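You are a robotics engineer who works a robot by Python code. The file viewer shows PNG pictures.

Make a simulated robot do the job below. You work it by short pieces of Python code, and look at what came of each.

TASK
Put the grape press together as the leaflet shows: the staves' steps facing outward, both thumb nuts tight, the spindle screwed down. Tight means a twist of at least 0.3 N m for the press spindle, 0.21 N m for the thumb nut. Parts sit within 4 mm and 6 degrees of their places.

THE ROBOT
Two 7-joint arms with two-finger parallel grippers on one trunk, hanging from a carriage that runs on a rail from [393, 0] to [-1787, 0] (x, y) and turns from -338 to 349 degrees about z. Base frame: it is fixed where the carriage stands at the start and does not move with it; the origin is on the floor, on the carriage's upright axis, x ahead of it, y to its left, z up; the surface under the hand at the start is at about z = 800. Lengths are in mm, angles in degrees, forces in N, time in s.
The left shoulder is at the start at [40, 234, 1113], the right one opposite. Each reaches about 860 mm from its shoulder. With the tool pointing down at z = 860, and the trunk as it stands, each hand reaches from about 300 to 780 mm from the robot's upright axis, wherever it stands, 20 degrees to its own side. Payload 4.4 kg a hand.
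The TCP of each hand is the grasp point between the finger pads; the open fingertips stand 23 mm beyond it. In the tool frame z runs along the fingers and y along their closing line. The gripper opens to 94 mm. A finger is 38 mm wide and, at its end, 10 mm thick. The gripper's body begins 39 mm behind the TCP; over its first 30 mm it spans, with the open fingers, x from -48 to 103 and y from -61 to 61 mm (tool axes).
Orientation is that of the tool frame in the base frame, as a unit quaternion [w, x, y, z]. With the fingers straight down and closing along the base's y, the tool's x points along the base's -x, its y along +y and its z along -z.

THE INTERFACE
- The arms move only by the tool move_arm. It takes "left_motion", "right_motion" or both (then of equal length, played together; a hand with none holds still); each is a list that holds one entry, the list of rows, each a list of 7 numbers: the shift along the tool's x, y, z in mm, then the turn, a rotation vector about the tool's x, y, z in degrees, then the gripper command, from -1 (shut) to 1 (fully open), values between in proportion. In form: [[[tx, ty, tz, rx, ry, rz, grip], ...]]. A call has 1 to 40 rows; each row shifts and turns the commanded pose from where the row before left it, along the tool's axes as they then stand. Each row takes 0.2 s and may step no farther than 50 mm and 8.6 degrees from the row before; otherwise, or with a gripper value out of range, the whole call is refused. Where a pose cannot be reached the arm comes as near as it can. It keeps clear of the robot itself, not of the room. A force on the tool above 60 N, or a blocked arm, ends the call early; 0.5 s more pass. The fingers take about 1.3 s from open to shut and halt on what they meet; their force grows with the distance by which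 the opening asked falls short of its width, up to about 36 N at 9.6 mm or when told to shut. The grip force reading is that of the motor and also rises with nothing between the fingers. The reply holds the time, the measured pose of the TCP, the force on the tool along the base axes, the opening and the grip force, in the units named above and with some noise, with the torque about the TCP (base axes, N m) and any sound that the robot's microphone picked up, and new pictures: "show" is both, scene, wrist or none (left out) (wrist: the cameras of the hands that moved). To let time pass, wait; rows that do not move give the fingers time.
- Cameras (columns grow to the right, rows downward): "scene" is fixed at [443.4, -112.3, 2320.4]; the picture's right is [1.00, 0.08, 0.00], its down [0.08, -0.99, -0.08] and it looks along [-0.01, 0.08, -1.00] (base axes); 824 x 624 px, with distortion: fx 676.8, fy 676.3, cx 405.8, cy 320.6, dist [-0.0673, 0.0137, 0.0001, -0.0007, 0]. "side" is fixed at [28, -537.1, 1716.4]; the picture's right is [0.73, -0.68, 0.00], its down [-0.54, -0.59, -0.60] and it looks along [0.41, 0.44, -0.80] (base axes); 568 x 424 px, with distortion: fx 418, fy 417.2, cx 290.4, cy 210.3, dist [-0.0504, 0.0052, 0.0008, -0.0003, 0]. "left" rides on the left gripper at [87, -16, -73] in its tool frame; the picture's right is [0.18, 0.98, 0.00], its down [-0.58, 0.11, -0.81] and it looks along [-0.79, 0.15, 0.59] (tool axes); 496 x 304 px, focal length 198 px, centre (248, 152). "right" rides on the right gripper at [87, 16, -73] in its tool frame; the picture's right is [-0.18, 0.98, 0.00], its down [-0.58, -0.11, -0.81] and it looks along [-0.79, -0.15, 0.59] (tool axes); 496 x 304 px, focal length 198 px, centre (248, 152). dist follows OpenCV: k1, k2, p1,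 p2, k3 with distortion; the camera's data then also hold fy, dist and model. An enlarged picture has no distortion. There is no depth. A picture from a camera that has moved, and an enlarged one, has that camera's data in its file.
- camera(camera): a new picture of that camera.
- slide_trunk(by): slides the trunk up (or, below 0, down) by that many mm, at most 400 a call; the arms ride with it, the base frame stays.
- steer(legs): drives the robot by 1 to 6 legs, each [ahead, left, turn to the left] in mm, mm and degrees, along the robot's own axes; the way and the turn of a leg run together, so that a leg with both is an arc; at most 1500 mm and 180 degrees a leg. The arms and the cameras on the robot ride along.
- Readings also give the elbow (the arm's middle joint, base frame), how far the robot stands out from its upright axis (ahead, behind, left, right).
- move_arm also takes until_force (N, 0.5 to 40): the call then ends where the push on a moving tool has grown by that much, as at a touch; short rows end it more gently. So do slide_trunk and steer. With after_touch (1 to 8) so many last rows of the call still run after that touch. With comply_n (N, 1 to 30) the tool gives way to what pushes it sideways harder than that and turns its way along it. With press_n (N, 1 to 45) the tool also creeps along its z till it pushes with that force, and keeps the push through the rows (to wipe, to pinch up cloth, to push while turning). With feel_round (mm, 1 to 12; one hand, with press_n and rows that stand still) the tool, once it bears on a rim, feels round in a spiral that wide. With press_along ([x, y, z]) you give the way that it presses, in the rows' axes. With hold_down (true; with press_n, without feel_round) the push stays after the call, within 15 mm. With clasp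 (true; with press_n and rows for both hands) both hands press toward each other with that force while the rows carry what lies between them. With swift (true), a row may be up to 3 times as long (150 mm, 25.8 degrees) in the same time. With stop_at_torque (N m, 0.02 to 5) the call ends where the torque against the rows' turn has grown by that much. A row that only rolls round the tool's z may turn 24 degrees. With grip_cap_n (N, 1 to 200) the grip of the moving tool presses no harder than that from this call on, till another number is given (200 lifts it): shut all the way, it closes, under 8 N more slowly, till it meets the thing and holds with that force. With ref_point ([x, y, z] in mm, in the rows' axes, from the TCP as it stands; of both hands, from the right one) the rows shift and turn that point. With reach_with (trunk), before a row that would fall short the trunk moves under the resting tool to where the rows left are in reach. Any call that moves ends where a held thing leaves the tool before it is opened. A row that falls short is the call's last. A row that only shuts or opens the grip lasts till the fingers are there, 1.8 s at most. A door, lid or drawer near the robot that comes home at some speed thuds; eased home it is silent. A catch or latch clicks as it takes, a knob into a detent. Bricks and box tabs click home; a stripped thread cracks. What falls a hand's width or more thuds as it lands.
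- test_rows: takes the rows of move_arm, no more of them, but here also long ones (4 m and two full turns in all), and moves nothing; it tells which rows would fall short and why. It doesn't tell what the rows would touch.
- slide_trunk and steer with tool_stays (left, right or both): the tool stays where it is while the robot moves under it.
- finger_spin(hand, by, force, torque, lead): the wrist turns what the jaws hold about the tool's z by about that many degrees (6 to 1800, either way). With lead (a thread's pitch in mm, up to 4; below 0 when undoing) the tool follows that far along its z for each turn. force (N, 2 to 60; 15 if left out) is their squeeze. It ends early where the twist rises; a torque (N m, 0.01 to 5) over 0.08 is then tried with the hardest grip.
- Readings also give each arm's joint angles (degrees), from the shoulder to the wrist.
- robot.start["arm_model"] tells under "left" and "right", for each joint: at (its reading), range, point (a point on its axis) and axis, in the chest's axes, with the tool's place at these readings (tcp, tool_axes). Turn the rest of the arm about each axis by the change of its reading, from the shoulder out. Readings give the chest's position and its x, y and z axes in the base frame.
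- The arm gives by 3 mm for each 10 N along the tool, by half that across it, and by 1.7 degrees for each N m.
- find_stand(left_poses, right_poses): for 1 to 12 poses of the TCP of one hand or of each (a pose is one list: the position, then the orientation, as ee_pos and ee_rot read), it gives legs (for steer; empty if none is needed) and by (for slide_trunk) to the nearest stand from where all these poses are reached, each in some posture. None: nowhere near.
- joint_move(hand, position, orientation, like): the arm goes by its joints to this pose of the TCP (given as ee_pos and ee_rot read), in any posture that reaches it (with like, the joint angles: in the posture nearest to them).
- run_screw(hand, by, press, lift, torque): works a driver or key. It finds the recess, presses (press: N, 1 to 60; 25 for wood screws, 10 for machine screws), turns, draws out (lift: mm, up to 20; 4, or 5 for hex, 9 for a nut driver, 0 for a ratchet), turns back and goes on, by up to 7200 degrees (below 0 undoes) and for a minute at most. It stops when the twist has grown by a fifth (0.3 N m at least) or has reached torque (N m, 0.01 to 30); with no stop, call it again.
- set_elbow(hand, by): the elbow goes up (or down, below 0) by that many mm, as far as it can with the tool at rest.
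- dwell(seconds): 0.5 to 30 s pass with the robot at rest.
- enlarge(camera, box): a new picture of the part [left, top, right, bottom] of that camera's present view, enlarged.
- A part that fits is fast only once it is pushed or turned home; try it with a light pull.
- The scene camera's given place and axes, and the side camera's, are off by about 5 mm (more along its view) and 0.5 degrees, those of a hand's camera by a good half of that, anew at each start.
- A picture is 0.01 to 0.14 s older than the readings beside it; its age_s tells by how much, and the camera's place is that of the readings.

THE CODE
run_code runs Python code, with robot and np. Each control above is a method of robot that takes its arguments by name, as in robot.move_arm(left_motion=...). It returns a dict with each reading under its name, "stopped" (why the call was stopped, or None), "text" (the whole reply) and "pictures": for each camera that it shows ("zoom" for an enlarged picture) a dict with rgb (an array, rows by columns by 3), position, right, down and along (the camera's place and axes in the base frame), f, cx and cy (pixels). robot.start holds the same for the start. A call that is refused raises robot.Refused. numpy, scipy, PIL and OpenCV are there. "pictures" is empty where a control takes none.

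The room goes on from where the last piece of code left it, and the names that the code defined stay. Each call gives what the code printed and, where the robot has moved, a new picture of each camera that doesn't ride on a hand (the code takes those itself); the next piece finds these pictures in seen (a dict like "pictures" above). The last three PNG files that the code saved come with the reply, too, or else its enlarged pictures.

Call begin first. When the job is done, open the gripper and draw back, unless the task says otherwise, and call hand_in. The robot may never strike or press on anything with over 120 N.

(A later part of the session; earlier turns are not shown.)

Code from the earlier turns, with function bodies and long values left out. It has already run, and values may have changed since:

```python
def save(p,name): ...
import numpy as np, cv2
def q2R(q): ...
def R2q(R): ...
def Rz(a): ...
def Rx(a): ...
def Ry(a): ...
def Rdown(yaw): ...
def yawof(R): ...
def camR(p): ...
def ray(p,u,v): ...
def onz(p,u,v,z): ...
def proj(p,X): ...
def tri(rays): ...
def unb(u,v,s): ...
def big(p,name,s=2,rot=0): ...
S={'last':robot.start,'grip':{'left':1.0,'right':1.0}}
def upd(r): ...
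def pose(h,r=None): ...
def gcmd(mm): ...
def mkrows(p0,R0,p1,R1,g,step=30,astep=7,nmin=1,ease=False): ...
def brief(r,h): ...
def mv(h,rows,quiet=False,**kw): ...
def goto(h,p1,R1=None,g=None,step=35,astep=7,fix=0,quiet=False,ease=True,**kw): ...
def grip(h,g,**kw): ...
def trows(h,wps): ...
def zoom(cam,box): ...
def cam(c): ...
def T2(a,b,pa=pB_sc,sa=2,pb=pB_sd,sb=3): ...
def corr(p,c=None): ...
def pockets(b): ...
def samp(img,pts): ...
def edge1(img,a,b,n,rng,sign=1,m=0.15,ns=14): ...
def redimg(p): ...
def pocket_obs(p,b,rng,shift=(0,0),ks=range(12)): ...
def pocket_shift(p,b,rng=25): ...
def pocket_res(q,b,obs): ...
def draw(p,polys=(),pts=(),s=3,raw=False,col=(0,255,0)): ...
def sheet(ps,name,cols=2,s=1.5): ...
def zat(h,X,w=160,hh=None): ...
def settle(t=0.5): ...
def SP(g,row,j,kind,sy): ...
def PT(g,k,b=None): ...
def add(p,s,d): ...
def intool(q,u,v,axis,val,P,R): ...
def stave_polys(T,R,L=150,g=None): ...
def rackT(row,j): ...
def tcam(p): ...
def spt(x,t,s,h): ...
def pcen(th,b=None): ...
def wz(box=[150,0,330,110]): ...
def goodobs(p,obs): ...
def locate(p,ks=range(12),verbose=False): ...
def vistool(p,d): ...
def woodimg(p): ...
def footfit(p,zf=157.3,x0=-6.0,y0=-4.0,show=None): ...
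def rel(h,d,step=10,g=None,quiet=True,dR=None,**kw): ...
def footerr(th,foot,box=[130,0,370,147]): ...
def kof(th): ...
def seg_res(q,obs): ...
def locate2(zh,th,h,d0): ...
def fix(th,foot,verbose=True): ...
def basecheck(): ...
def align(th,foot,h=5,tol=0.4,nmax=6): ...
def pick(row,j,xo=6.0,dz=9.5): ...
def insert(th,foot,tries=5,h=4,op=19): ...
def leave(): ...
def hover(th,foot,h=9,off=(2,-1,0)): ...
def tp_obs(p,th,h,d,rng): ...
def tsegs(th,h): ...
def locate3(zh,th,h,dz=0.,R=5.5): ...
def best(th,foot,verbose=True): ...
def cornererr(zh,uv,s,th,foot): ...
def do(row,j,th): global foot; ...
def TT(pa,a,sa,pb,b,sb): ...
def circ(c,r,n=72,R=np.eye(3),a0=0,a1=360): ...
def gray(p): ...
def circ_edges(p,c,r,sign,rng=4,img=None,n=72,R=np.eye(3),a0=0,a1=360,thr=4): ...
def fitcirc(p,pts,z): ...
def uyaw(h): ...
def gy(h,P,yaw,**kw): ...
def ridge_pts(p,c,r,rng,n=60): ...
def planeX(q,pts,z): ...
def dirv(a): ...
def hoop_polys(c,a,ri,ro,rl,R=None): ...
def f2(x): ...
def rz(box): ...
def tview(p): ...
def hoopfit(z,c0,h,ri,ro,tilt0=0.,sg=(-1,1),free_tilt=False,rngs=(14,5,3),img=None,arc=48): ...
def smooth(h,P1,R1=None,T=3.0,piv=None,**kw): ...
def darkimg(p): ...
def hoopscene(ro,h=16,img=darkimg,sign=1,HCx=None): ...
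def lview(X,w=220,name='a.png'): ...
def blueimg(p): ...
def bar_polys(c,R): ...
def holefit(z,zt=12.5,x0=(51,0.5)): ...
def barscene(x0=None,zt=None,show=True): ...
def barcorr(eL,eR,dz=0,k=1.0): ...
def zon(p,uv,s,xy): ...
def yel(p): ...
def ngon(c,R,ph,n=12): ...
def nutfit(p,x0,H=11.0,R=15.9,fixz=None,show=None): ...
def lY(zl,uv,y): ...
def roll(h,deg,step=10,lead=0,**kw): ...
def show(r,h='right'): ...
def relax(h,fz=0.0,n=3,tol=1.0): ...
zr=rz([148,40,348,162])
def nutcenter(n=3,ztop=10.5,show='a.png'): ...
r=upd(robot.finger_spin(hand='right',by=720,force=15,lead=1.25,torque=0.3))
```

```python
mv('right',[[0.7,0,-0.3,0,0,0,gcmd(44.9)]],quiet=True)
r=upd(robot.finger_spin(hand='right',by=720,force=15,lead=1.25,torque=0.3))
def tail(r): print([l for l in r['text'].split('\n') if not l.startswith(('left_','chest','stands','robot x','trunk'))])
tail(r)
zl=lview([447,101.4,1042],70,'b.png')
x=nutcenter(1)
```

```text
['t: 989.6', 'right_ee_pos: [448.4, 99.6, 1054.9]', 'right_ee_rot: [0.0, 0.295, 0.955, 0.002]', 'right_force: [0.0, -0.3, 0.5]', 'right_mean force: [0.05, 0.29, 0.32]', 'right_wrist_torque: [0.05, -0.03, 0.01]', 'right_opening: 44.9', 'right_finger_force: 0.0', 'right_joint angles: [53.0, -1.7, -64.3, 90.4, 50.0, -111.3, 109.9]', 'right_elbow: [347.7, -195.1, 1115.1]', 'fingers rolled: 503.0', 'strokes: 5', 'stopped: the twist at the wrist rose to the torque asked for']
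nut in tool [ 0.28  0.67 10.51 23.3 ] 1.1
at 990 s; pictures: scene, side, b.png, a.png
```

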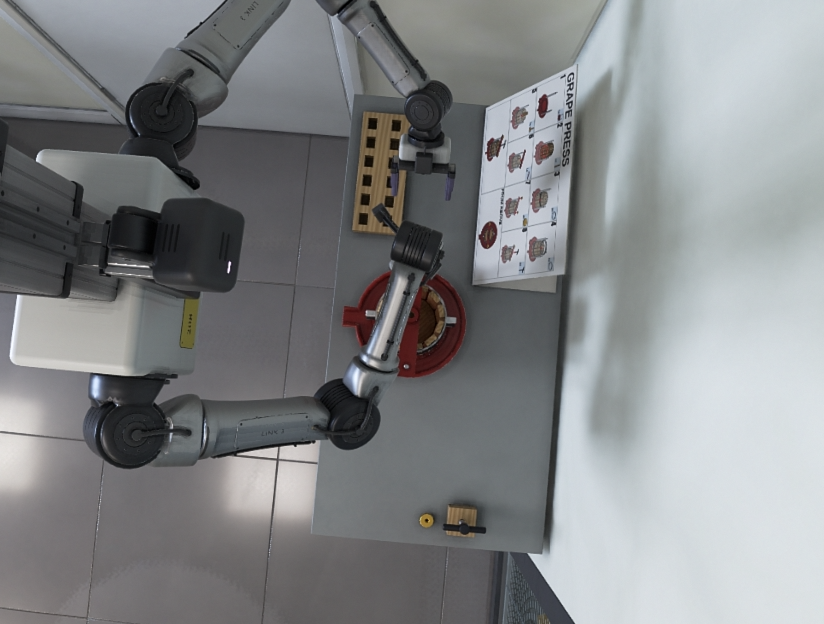

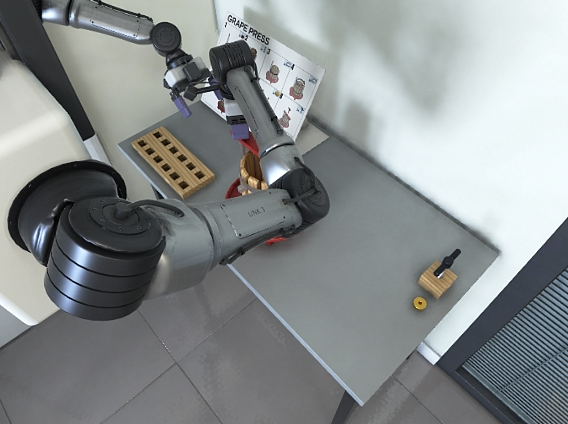

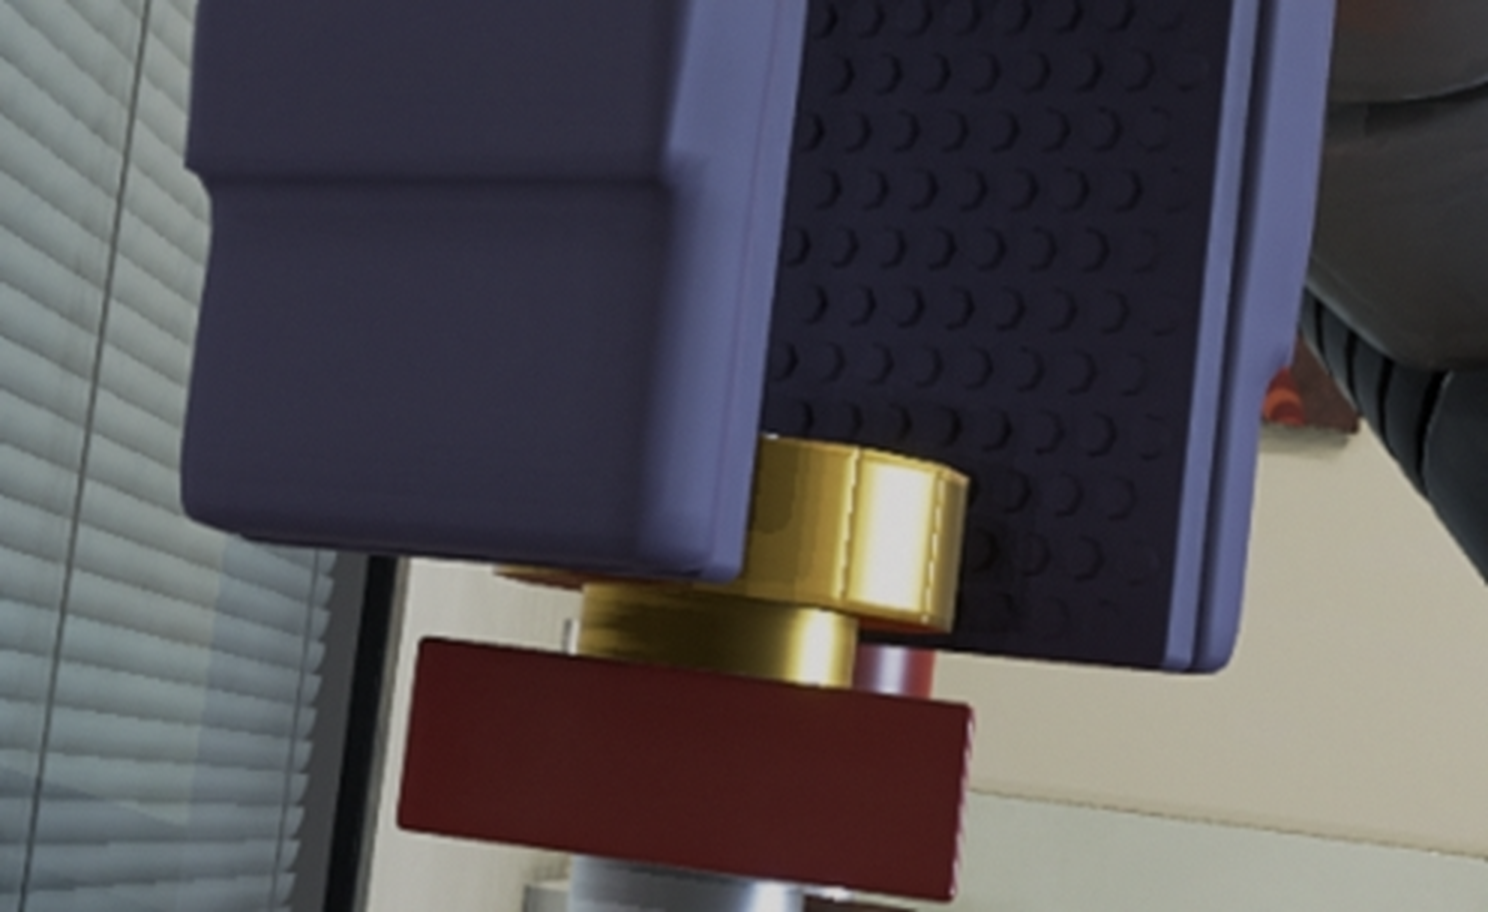

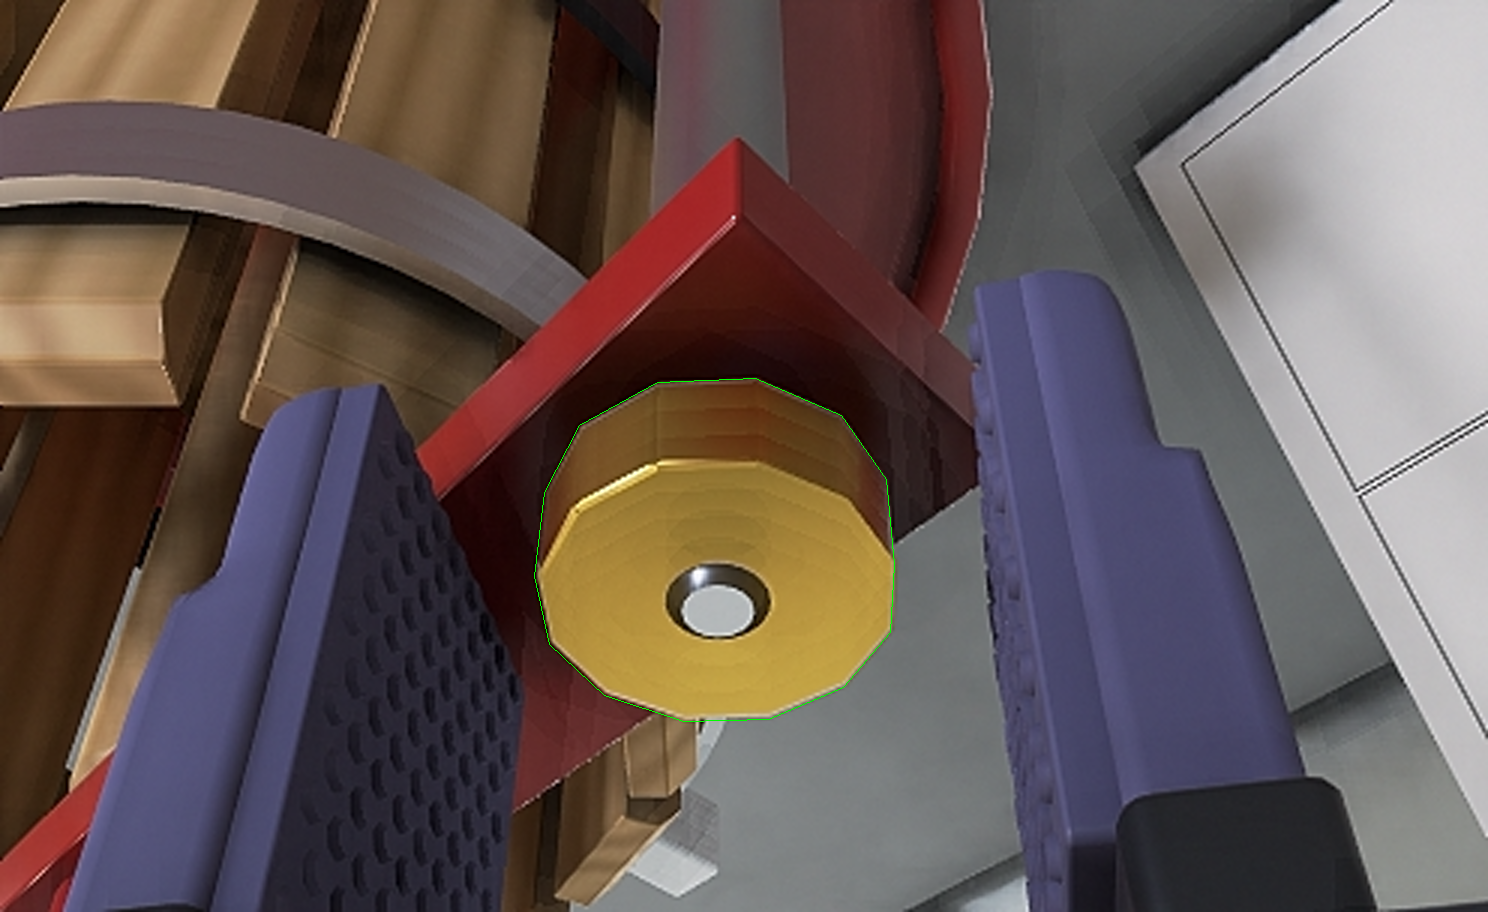

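```python
S['grip']['right']=gcmd(44.9)
r=upd(robot.set_elbow(hand='right',by=140)); print(r['right_elbow'],r['right_ee_pos'],r['stopped'])
r=roll('right',-120+8.3,step=15); settle(0.5)
x=nutcenter(3)
def tz(h='right',n=3):
    return np.mean([settle(0.5)[h+'_wrist_torque'][2] for i in range(n)])
def snug(target,stepdeg=0.6,maxdeg=25,h='right'):
    tot=0; log=[]
    while tot<maxdeg:
        r=mv(h,[[0,0,0,0,0,stepdeg,-1],[0,0,0,0,0,0,-1]],quiet=True); tot+=stepdeg
        t=0.5*(r[h+'_wrist_torque'][2]+tz(h,1)); log.append((round(tot,1),round(float(t),2),round(float(yawof(pose(h)[1])),1)))
        if t>=target: break
    print(log); return t
print('T0',tz()); r=grip('right',-1.0); print('T grip',tz(),S['last']['right_mean force'])
```

```text
[405.8, -224.5, 1247.9] [448.0, 99.6, 1054.9] None
t=993.0 right p=[ 446.4  101.4 1054.2] yaw=77.2 tilt=0.4 F=[0.7, -0.2, -0.4] T=[-0.01, -0.03, 0.02] op=44.9 gf=0.1
nut in tool [ 0.61 -0.06 11.02 14.48] 19.06
nut in tool [-0.24  1.83 10.53 14.03] 18.74
nut in tool [-0.78  0.85 10.68 44.13] 12.45
T0 0.01
t=998.0 right p=[ 448.8   99.3 1054.2] yaw=77.2 tilt=0.5 F=[0.5, 0.1, 0.0] T=[0.0, 0.01, -0.05] op=28.7 gf=35.7
T grip -0.03333333333333333 [-0.24, -0.2, 0.1]
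at 1000 s; pictures: scene, side, a.png
```

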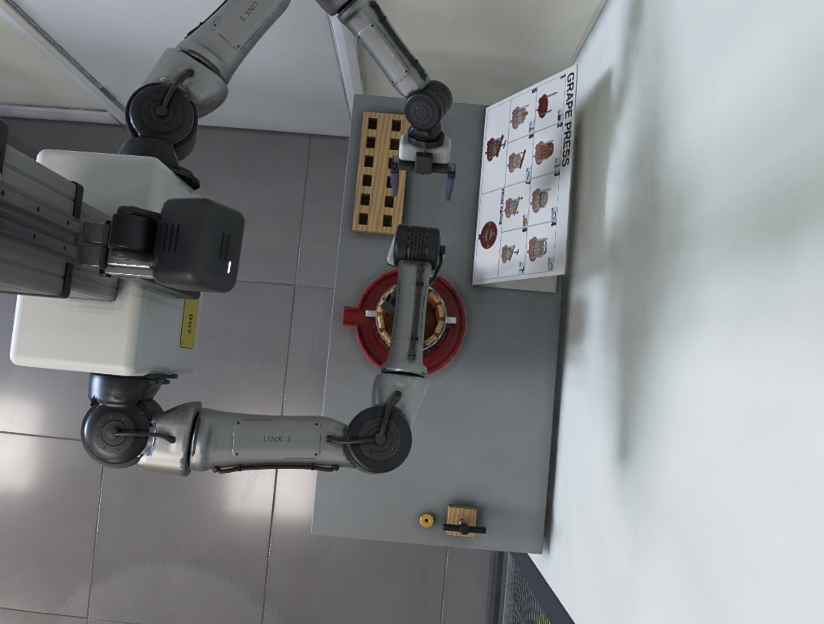

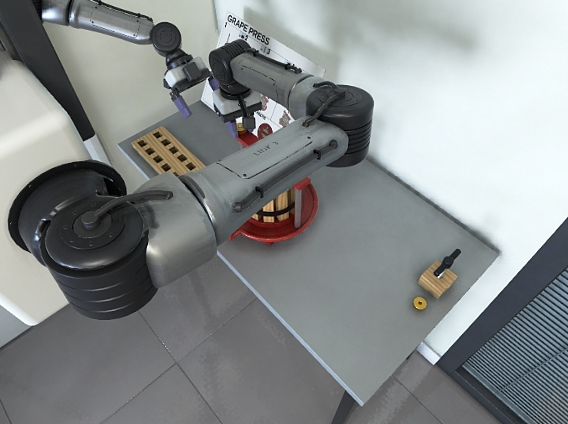

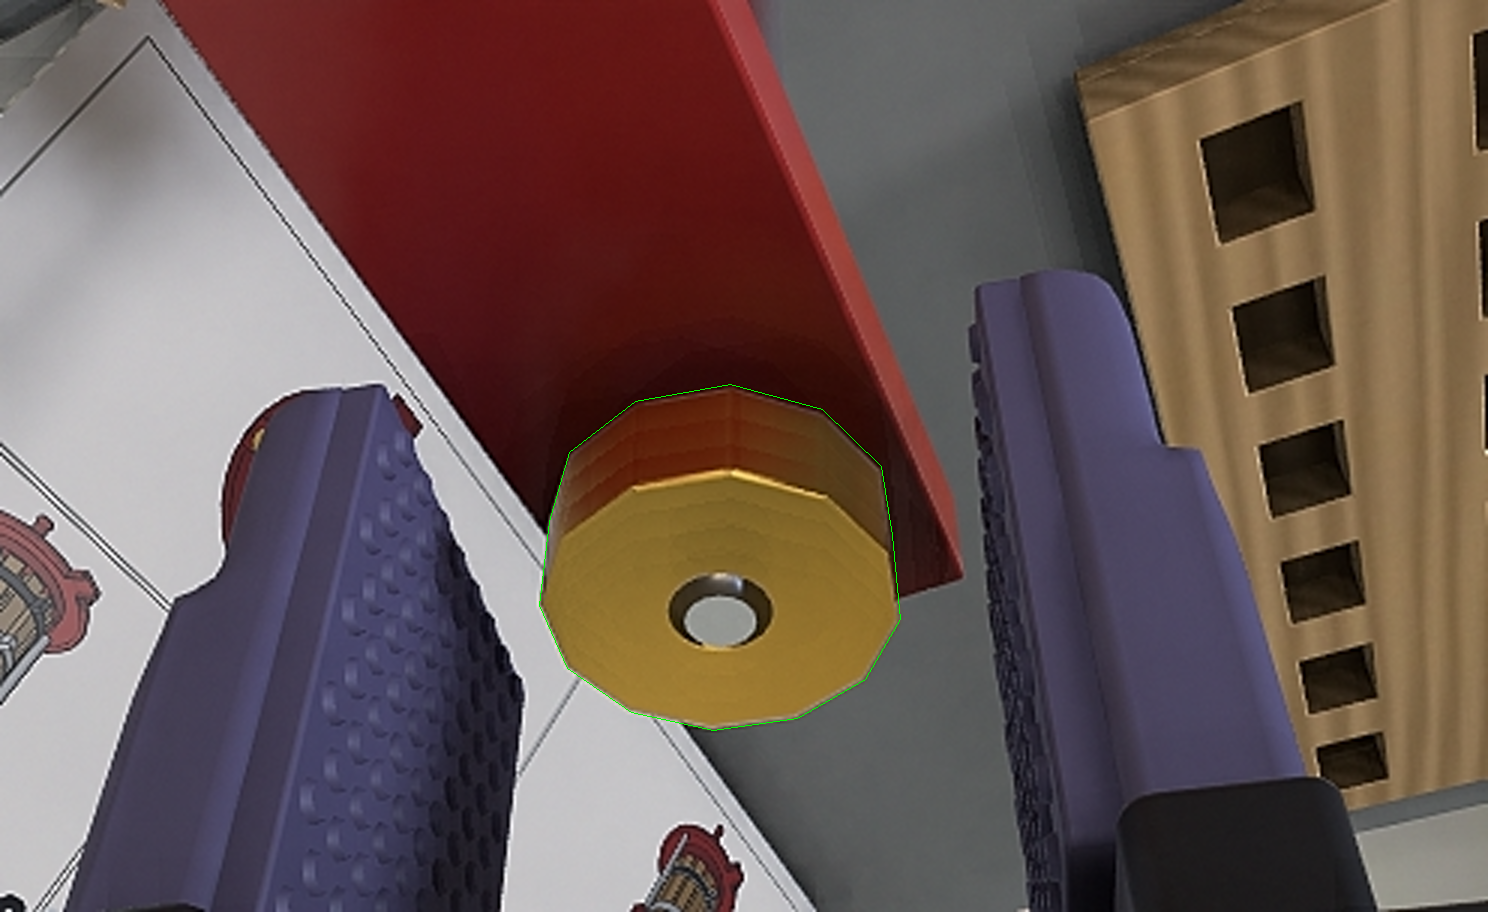

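```python
t=snug(0.30,0.5,20); print(tz(n=4),S['last']['right_mean force'],S['last']['right_opening'])
r=grip('right',gcmd(45)); settle(0.5); x=nutcenter(1)
```

```text
[(0.5, 0.16, 77.1), (1.0, 0.2, 76.9), (1.5, 0.17, 75.9), (2.0, 0.17, 75.5), (2.5, 0.16, 75.4), (3.0, 0.18, 74.4), (3.5, 0.16, 74.2), (4.0, 0.15, 73.6), (4.5, 0.23, 72.9), (5.0, 0.16, 72.6), (5.5, 0.16, 72.3), (6.0, 0.17, 71.4), (6.5, 0.15, 71.0), (7.0, 0.22, 70.7), (7.5, 0.23, 69.9), (8.0, 0.17, 69.5), (8.5, 0.18, 69.2), (9.0, 0.23, 68.4), (9.5, 0.17, 68.1), (10.0, 0.17, 67.6), (10.5, 0.2, 66.9), (11.0, 0.15, 66.6), (11.5, 0.21, 66.2), (12.0, 0.22, 65.5), (12.5, 0.17, 65.1), (13.0, 0.16, 64.7), (13.5, 0.2, 64.3), (14.0, 0.17, 63.7), (14.5, 0.22, 63.2), (15.0, 0.18, 62.5), (15.5, 0.16, 62.2), (16.0, 0.2, 61.8), (16.5, 0.2, 61.0), (17.0, 0.14, 60.7), (17.5, 0.17, 60.2), (18.0, 0.16, 59.3), (18.5, 0.17, 59.3), (19.0, 0.17, 58.7), (19.5, 0.17, 57.9), (20.0, 0.14, 57.6)]
0.075 [-0.01, -0.08, 0.16] 28.9
t=1044.7 right p=[ 447.6   99.6 1054.6] yaw=57.5 tilt=0.5 F=[0.5, -0.6, 0.0] T=[0.0, 0.01, 0.02] op=45.1 gf=0.1
nut in tool [-0.06  0.64 10.43 40.36] 0.61
at 1045 s; pictures: scene, side, a.png
```

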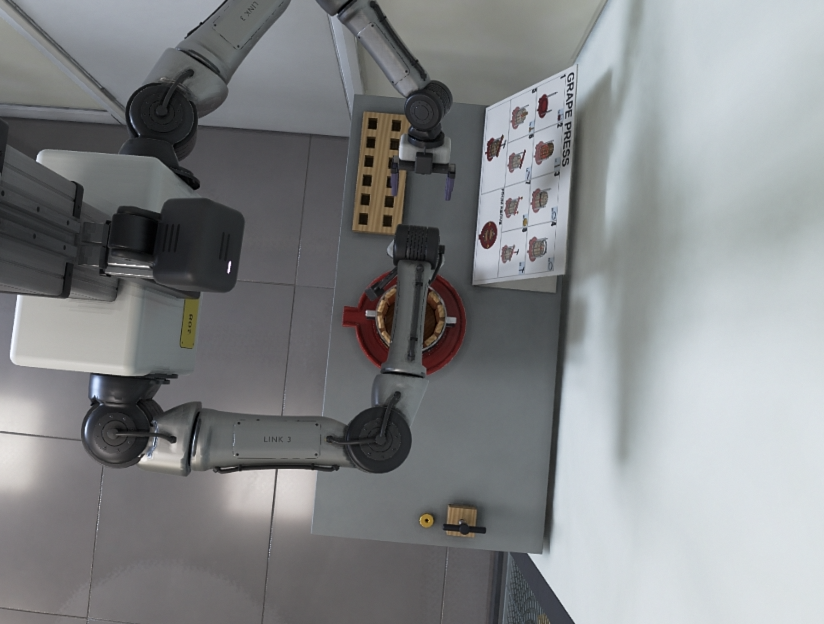

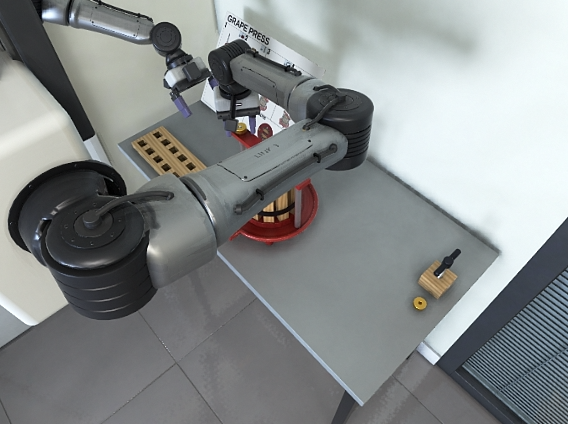

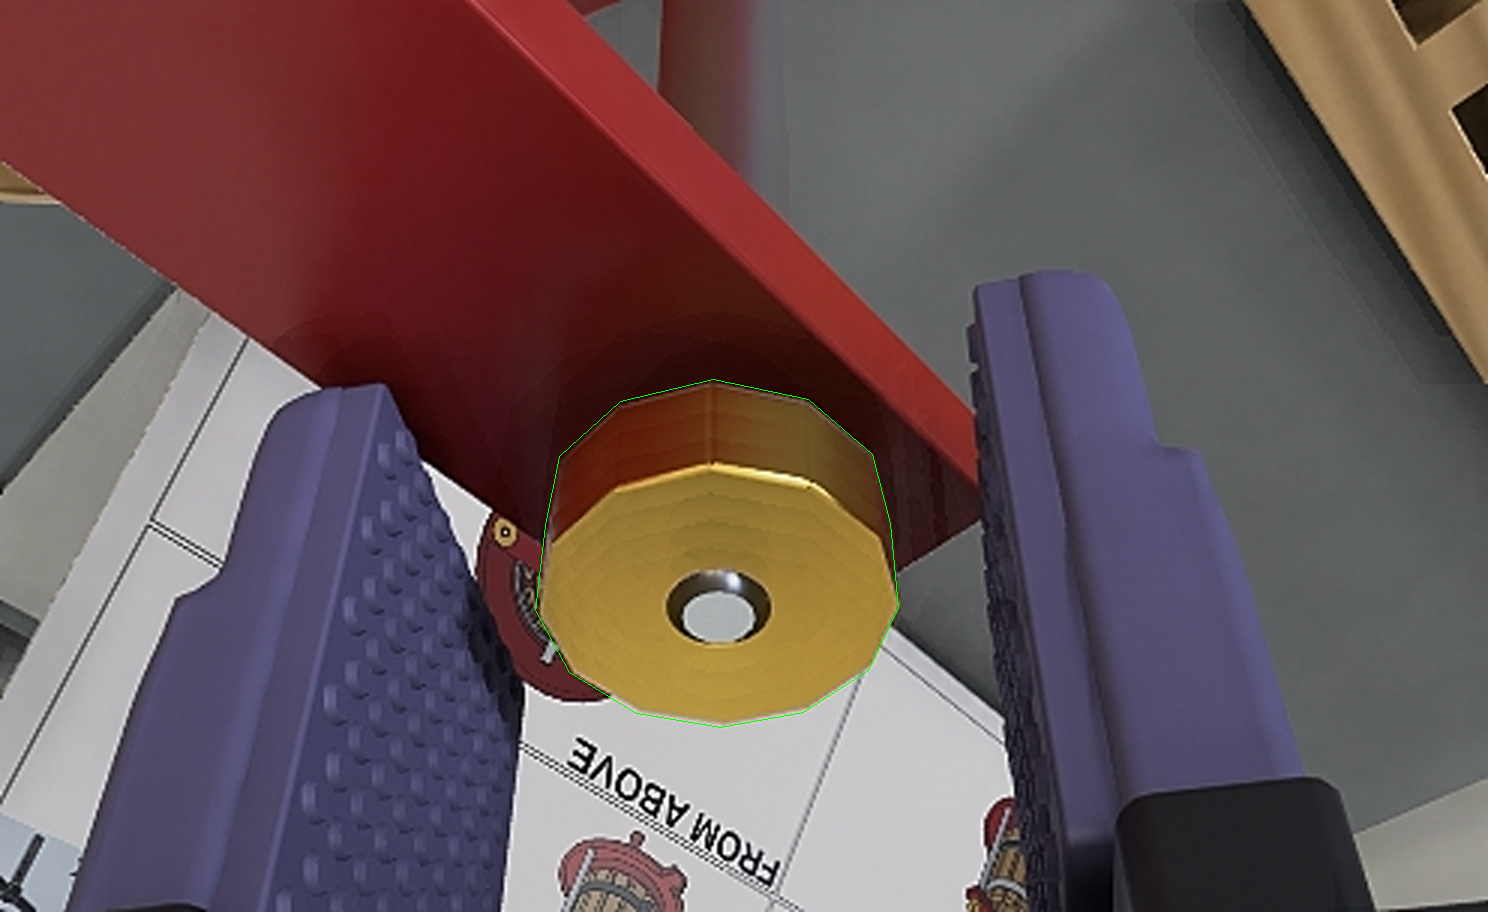

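```python
r=roll('right',-4.6,step=5,quiet=True); settle(0.5); x0=nutcenter(1); y0=yawof(pose('right')[1])
r=grip('right',-1.0); print(tz())
r=mv('right',[[0,0,0,0,0,0.6,-1]]*8,stop_at_torque=0.3); tail(r)
for i in range(3): print(settle(0.5)['right_wrist_torque'])
r=grip('right',gcmd(45)); settle(0.5); x=nutcenter(1); y1=yawof(pose('right')[1]); print('tool turned',y0-y1,'nut turned',y0-y1+((x[3]-x0[3]+15)%30-15))
```

```text
nut in tool [ 0.02  0.64 10.33 14.11] 16.33
t=1047.3 right p=[ 447.7   99.5 1054.5] yaw=62.1 tilt=0.3 F=[0.7, 0.3, 0.0] T=[0.01, -0.02, 0.01] op=29.0 gf=35.9
-0.0033333333333333327
t=1051.9 right p=[ 447.6   99.5 1054.5] yaw=57.6 tilt=0.4 F=[1.0, -0.7, 0.1] T=[0.03, 0.0, 0.23] op=29.0 gf=36.6
['t: 1051.9', 'right_ee_pos: [447.6, 99.5, 1054.5]', 'right_ee_rot: [0.003, -0.482, 0.876, 0.002]', 'right_force: [1.0, -0.7, 0.1]', 'right_wrist_torque: [0.03, 0.0, 0.23]', 'right_opening: 29.0', 'right_finger_force: 36.6', 'right_joint angles: [81.7, 2.9, -98.5, 90.8, 81.3, -80.9, 31.6]', 'right_elbow: [412.4, -220.6, 1267.9]', "right joints allow a turn about the tool's z of: [140.0, -200.0]"]
[0.02, -0.03, 0.19]
[-0.01, -0.02, 0.15]
[0.03, 0.02, 0.08]
t=1054.1 right p=[ 447.6   99.5 1054.5] yaw=57.4 tilt=0.5 F=[-0.1, -0.6, -0.6] T=[0.0, 0.03, 0.01] op=44.9 gf=0.1
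nut in tool [-0.42  0.64 10.66 11.49] 0.42
tool turned 4.718446650188746 nut turned 2.102916570239989
at 1055 s; pictures: scene, side, a.png
```

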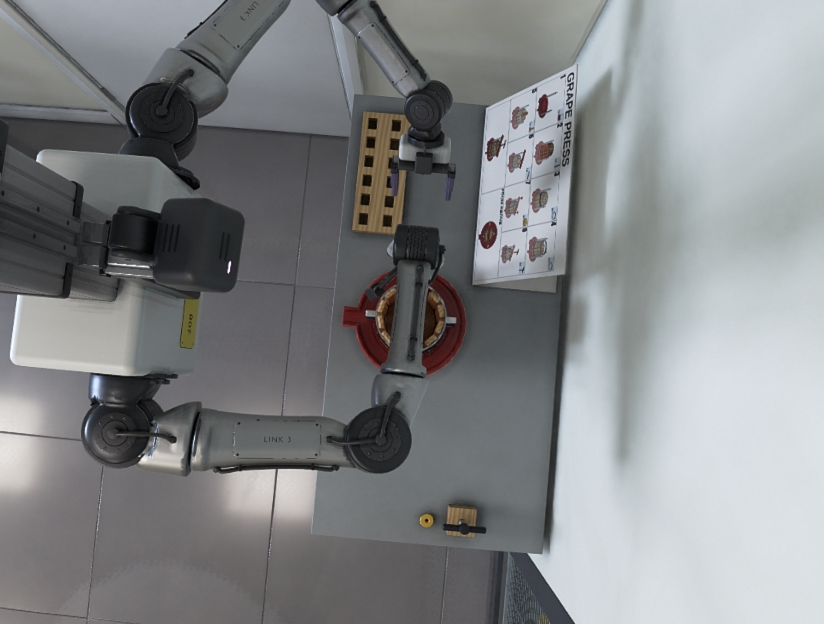

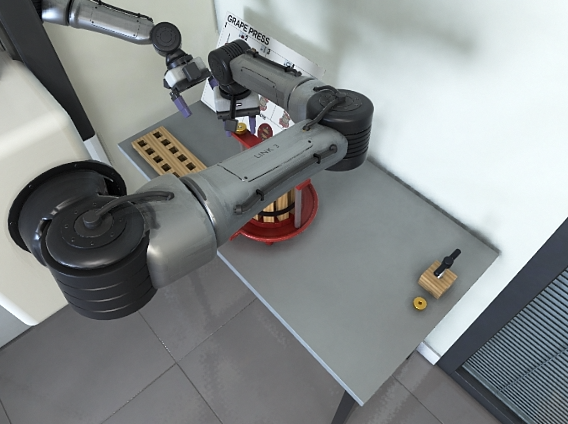

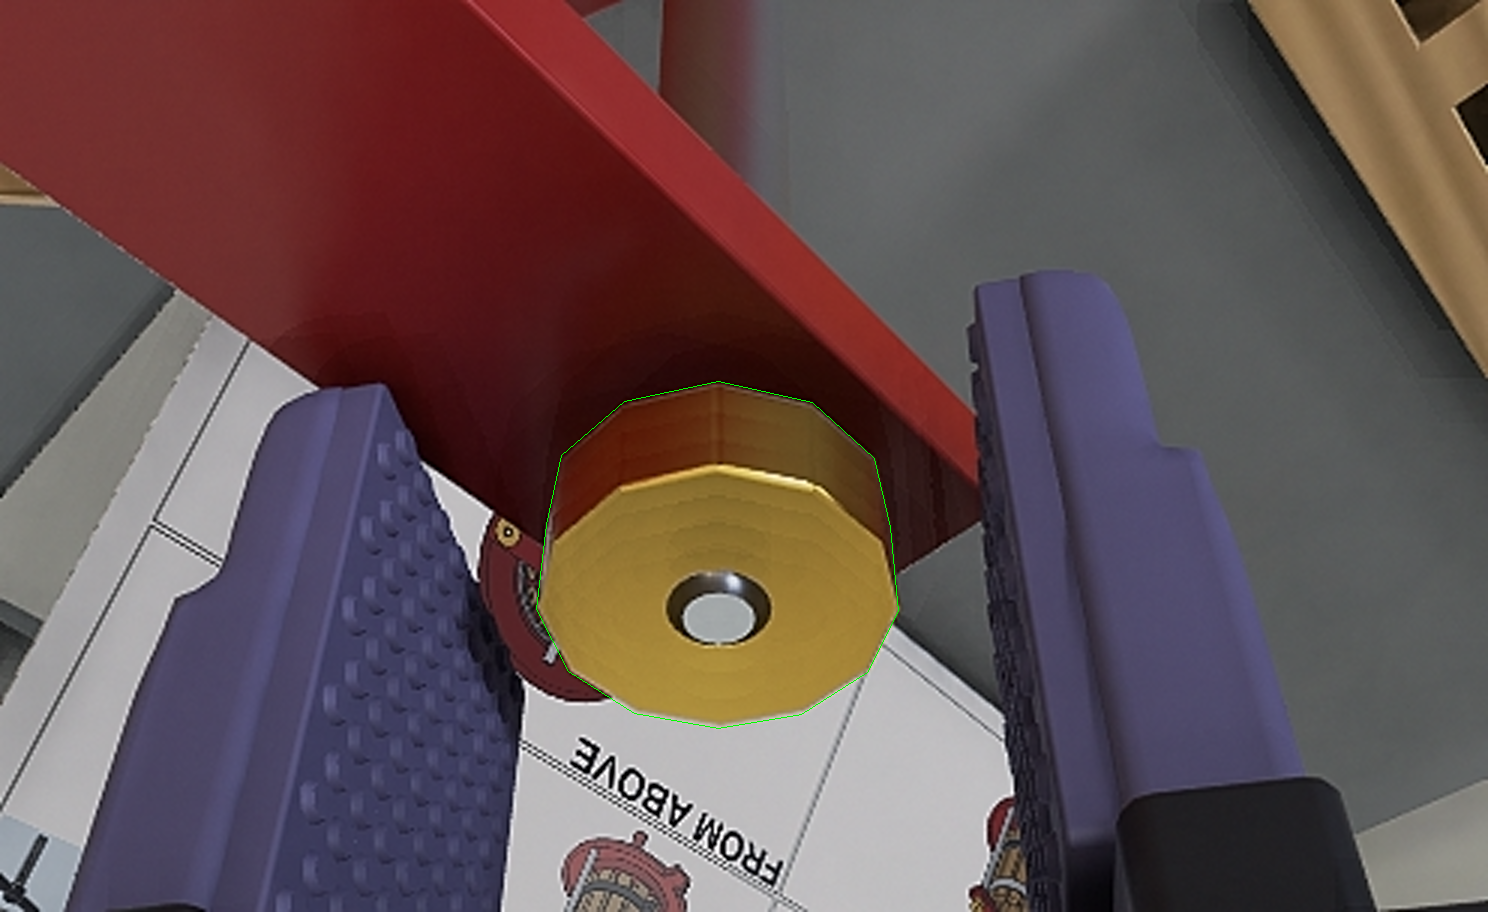

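```python
r=roll('right',-30-3.5,step=8,quiet=True); settle(0.5); x0=nutcenter(1); y0=yawof(pose('right')[1])
r=grip('right',-1.0)
r=mv('right',[[0,0,0,0,0,1.2,-1]]*20,stop_at_torque=0.35); tail(r)
for i in range(3): print(settle(0.5)['right_wrist_torque'])
r=grip('right',gcmd(45)); settle(0.5); x=nutcenter(1); y1=yawof(pose('right')[1]); print('tool turned',y0-y1,'nut turned',y0-y1+((x[3]-x0[3]+15)%30-15))
```

```text
nut in tool [ 0.14  0.54 10.57 14.08] 12.61
t=1057.5 right p=[ 448.1   99.5 1054.7] yaw=90.6 tilt=0.5 F=[1.1, 0.7, 0.6] T=[0.0, 0.02, -0.01] op=27.6 gf=36.8
t=1059.6 right p=[ 448.   100.  1054.7] yaw=83.5 tilt=0.4 F=[0.3, 0.9, 0.1] T=[0.02, -0.03, -0.14] op=26.8 gf=35.8 STOP:stopped in row 7 (right hand): the torque grew by the amount asked; the commanded pose is now the measured one
['t: 1059.6', 'right_ee_pos: [448.0, 100.0, 1054.7]', 'right_ee_rot: [0.003, -0.666, 0.746, 0.001]', 'right_force: [0.3, 0.9, 0.1]', 'right_wrist_torque: [0.02, -0.03, -0.14]', 'right_opening: 26.8', 'right_finger_force: 35.8', 'right_joint angles: [82.7, 2.8, -99.4, 90.7, 82.2, -79.9, 5.8]', 'right_elbow: [412.8, -219.5, 1278.9]', "right joints allow a turn about the tool's z of: [170.0, -170.0]", 'stopped in row 7 (right hand): the torque grew by the amount asked; the commanded pose is now the measured one']
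[0.0, -0.02, -0.09]
[0.03, 0.03, -0.07]
[0.01, 0.03, -0.04]
t=1061.8 right p=[ 448.   100.  1054.7] yaw=83.8 tilt=0.5 F=[-0.2, -0.8, -1.0] T=[-0.04, -0.01, 0.01] op=44.9 gf=0.2
nut in tool [ 0.33  0.78 10.81  8.33] 11.22
tool turned 6.885907227461587 nut turned 1.1349252590852537
at 1062 s; pictures: scene, side, a.png
```

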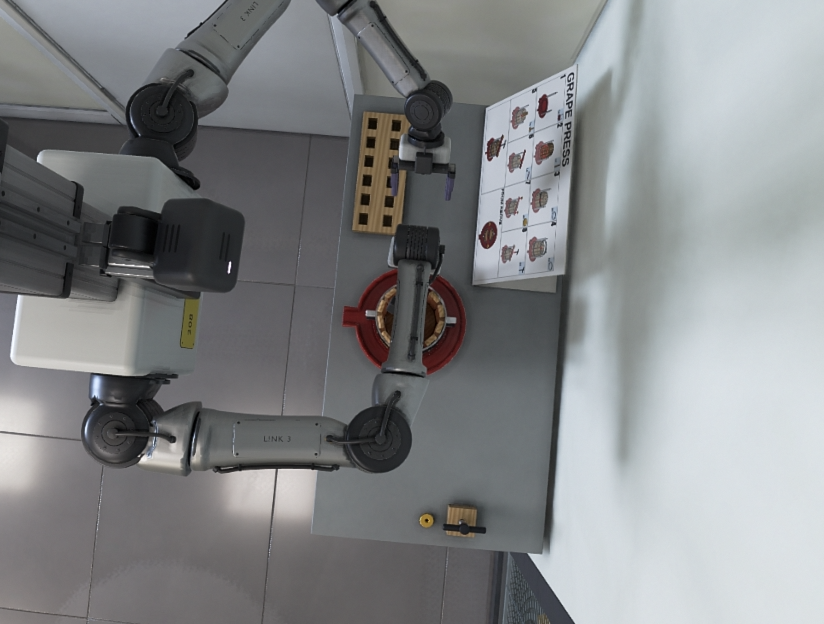

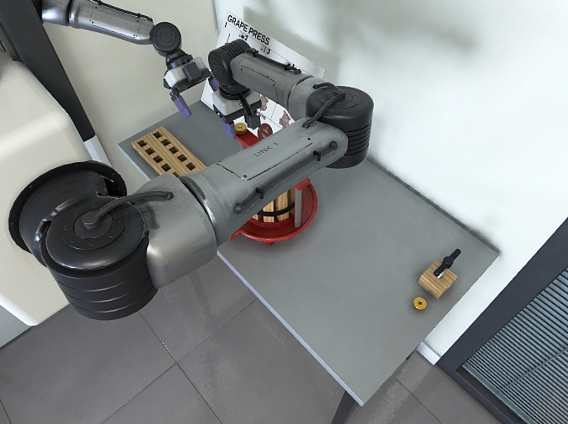

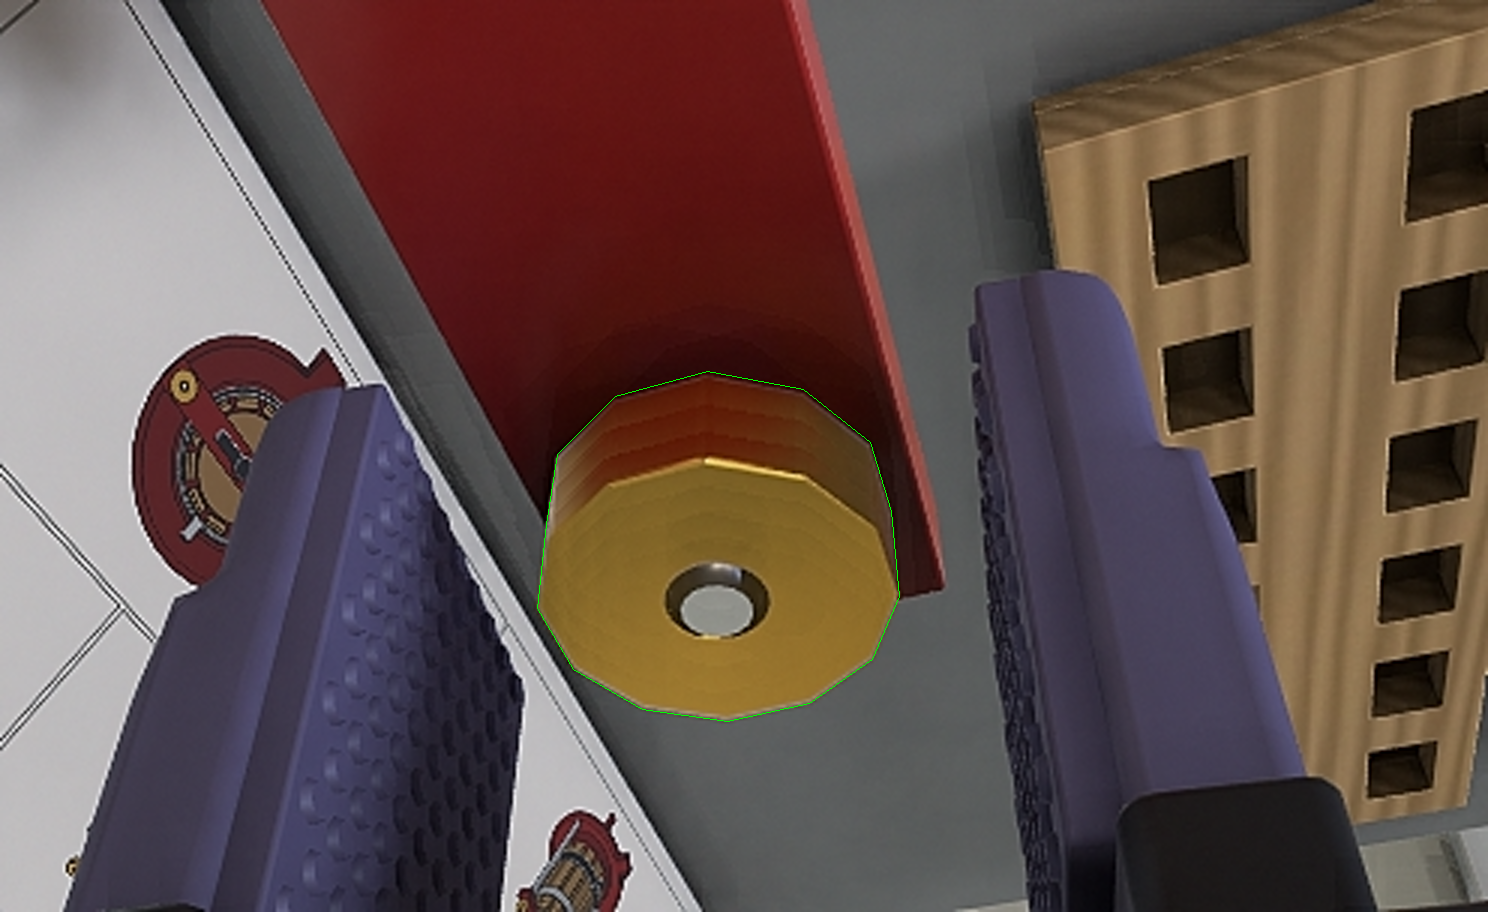

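```python
r=rel('right',[0,0,70],step=15,quiet=False)
r=gy('right',[450,-200,1130],45)
z1=zat('side',[560,-425,860],90); z2=zat('scene',[560,-425,860],110)
r=gy('right',[440,-431,1000],0)
r=goto('right',[450,-431,900],Rdown(0)@Ry(-25)); settle(0.5); print(pose('right'))
zr=rz([98,0,398,184]); big(zr,'a.png',3); big(z1,'b.png',2); big(z2,'c.png',1.5)
```

```text
t=1063.7 right p=[ 447.7   98.5 1124. ] yaw=83.7 tilt=0.6 F=[-0.8, 0.7, 0.6] T=[-0.02, 0.04, -0.06] op=44.9 gf=0.0
t=1066.5 right p=[ 449.5 -198.3 1130.9] yaw=45.4 tilt=0.1 F=[0.2, -0.7, 0.1] T=[0.03, -0.02, 0.0] op=44.9 gf=0.1
t=1069.1 right p=[ 439.7 -430.9  998.5] yaw=-0.3 tilt=0.4 F=[0.0, 0.1, 0.6] T=[0.0, -0.01, 0.0] op=44.9 gf=0.1
t=1070.6 right p=[ 450.5 -432.1  900. ] yaw=0.1 tilt=25.0 F=[0.8, -0.3, 0.5] T=[0.03, 0.0, 0.0] op=44.9 gf=0.0
(array([ 450.4, -432.1,  900.2]), array([[-0.91, -0.  ,  0.42],
       [-0.  ,  1.  ,  0.  ],
       [-0.42, -0.  , -0.91]]))
at 1071 s; pictures: scene, side, a.png, b.png, c.png
```

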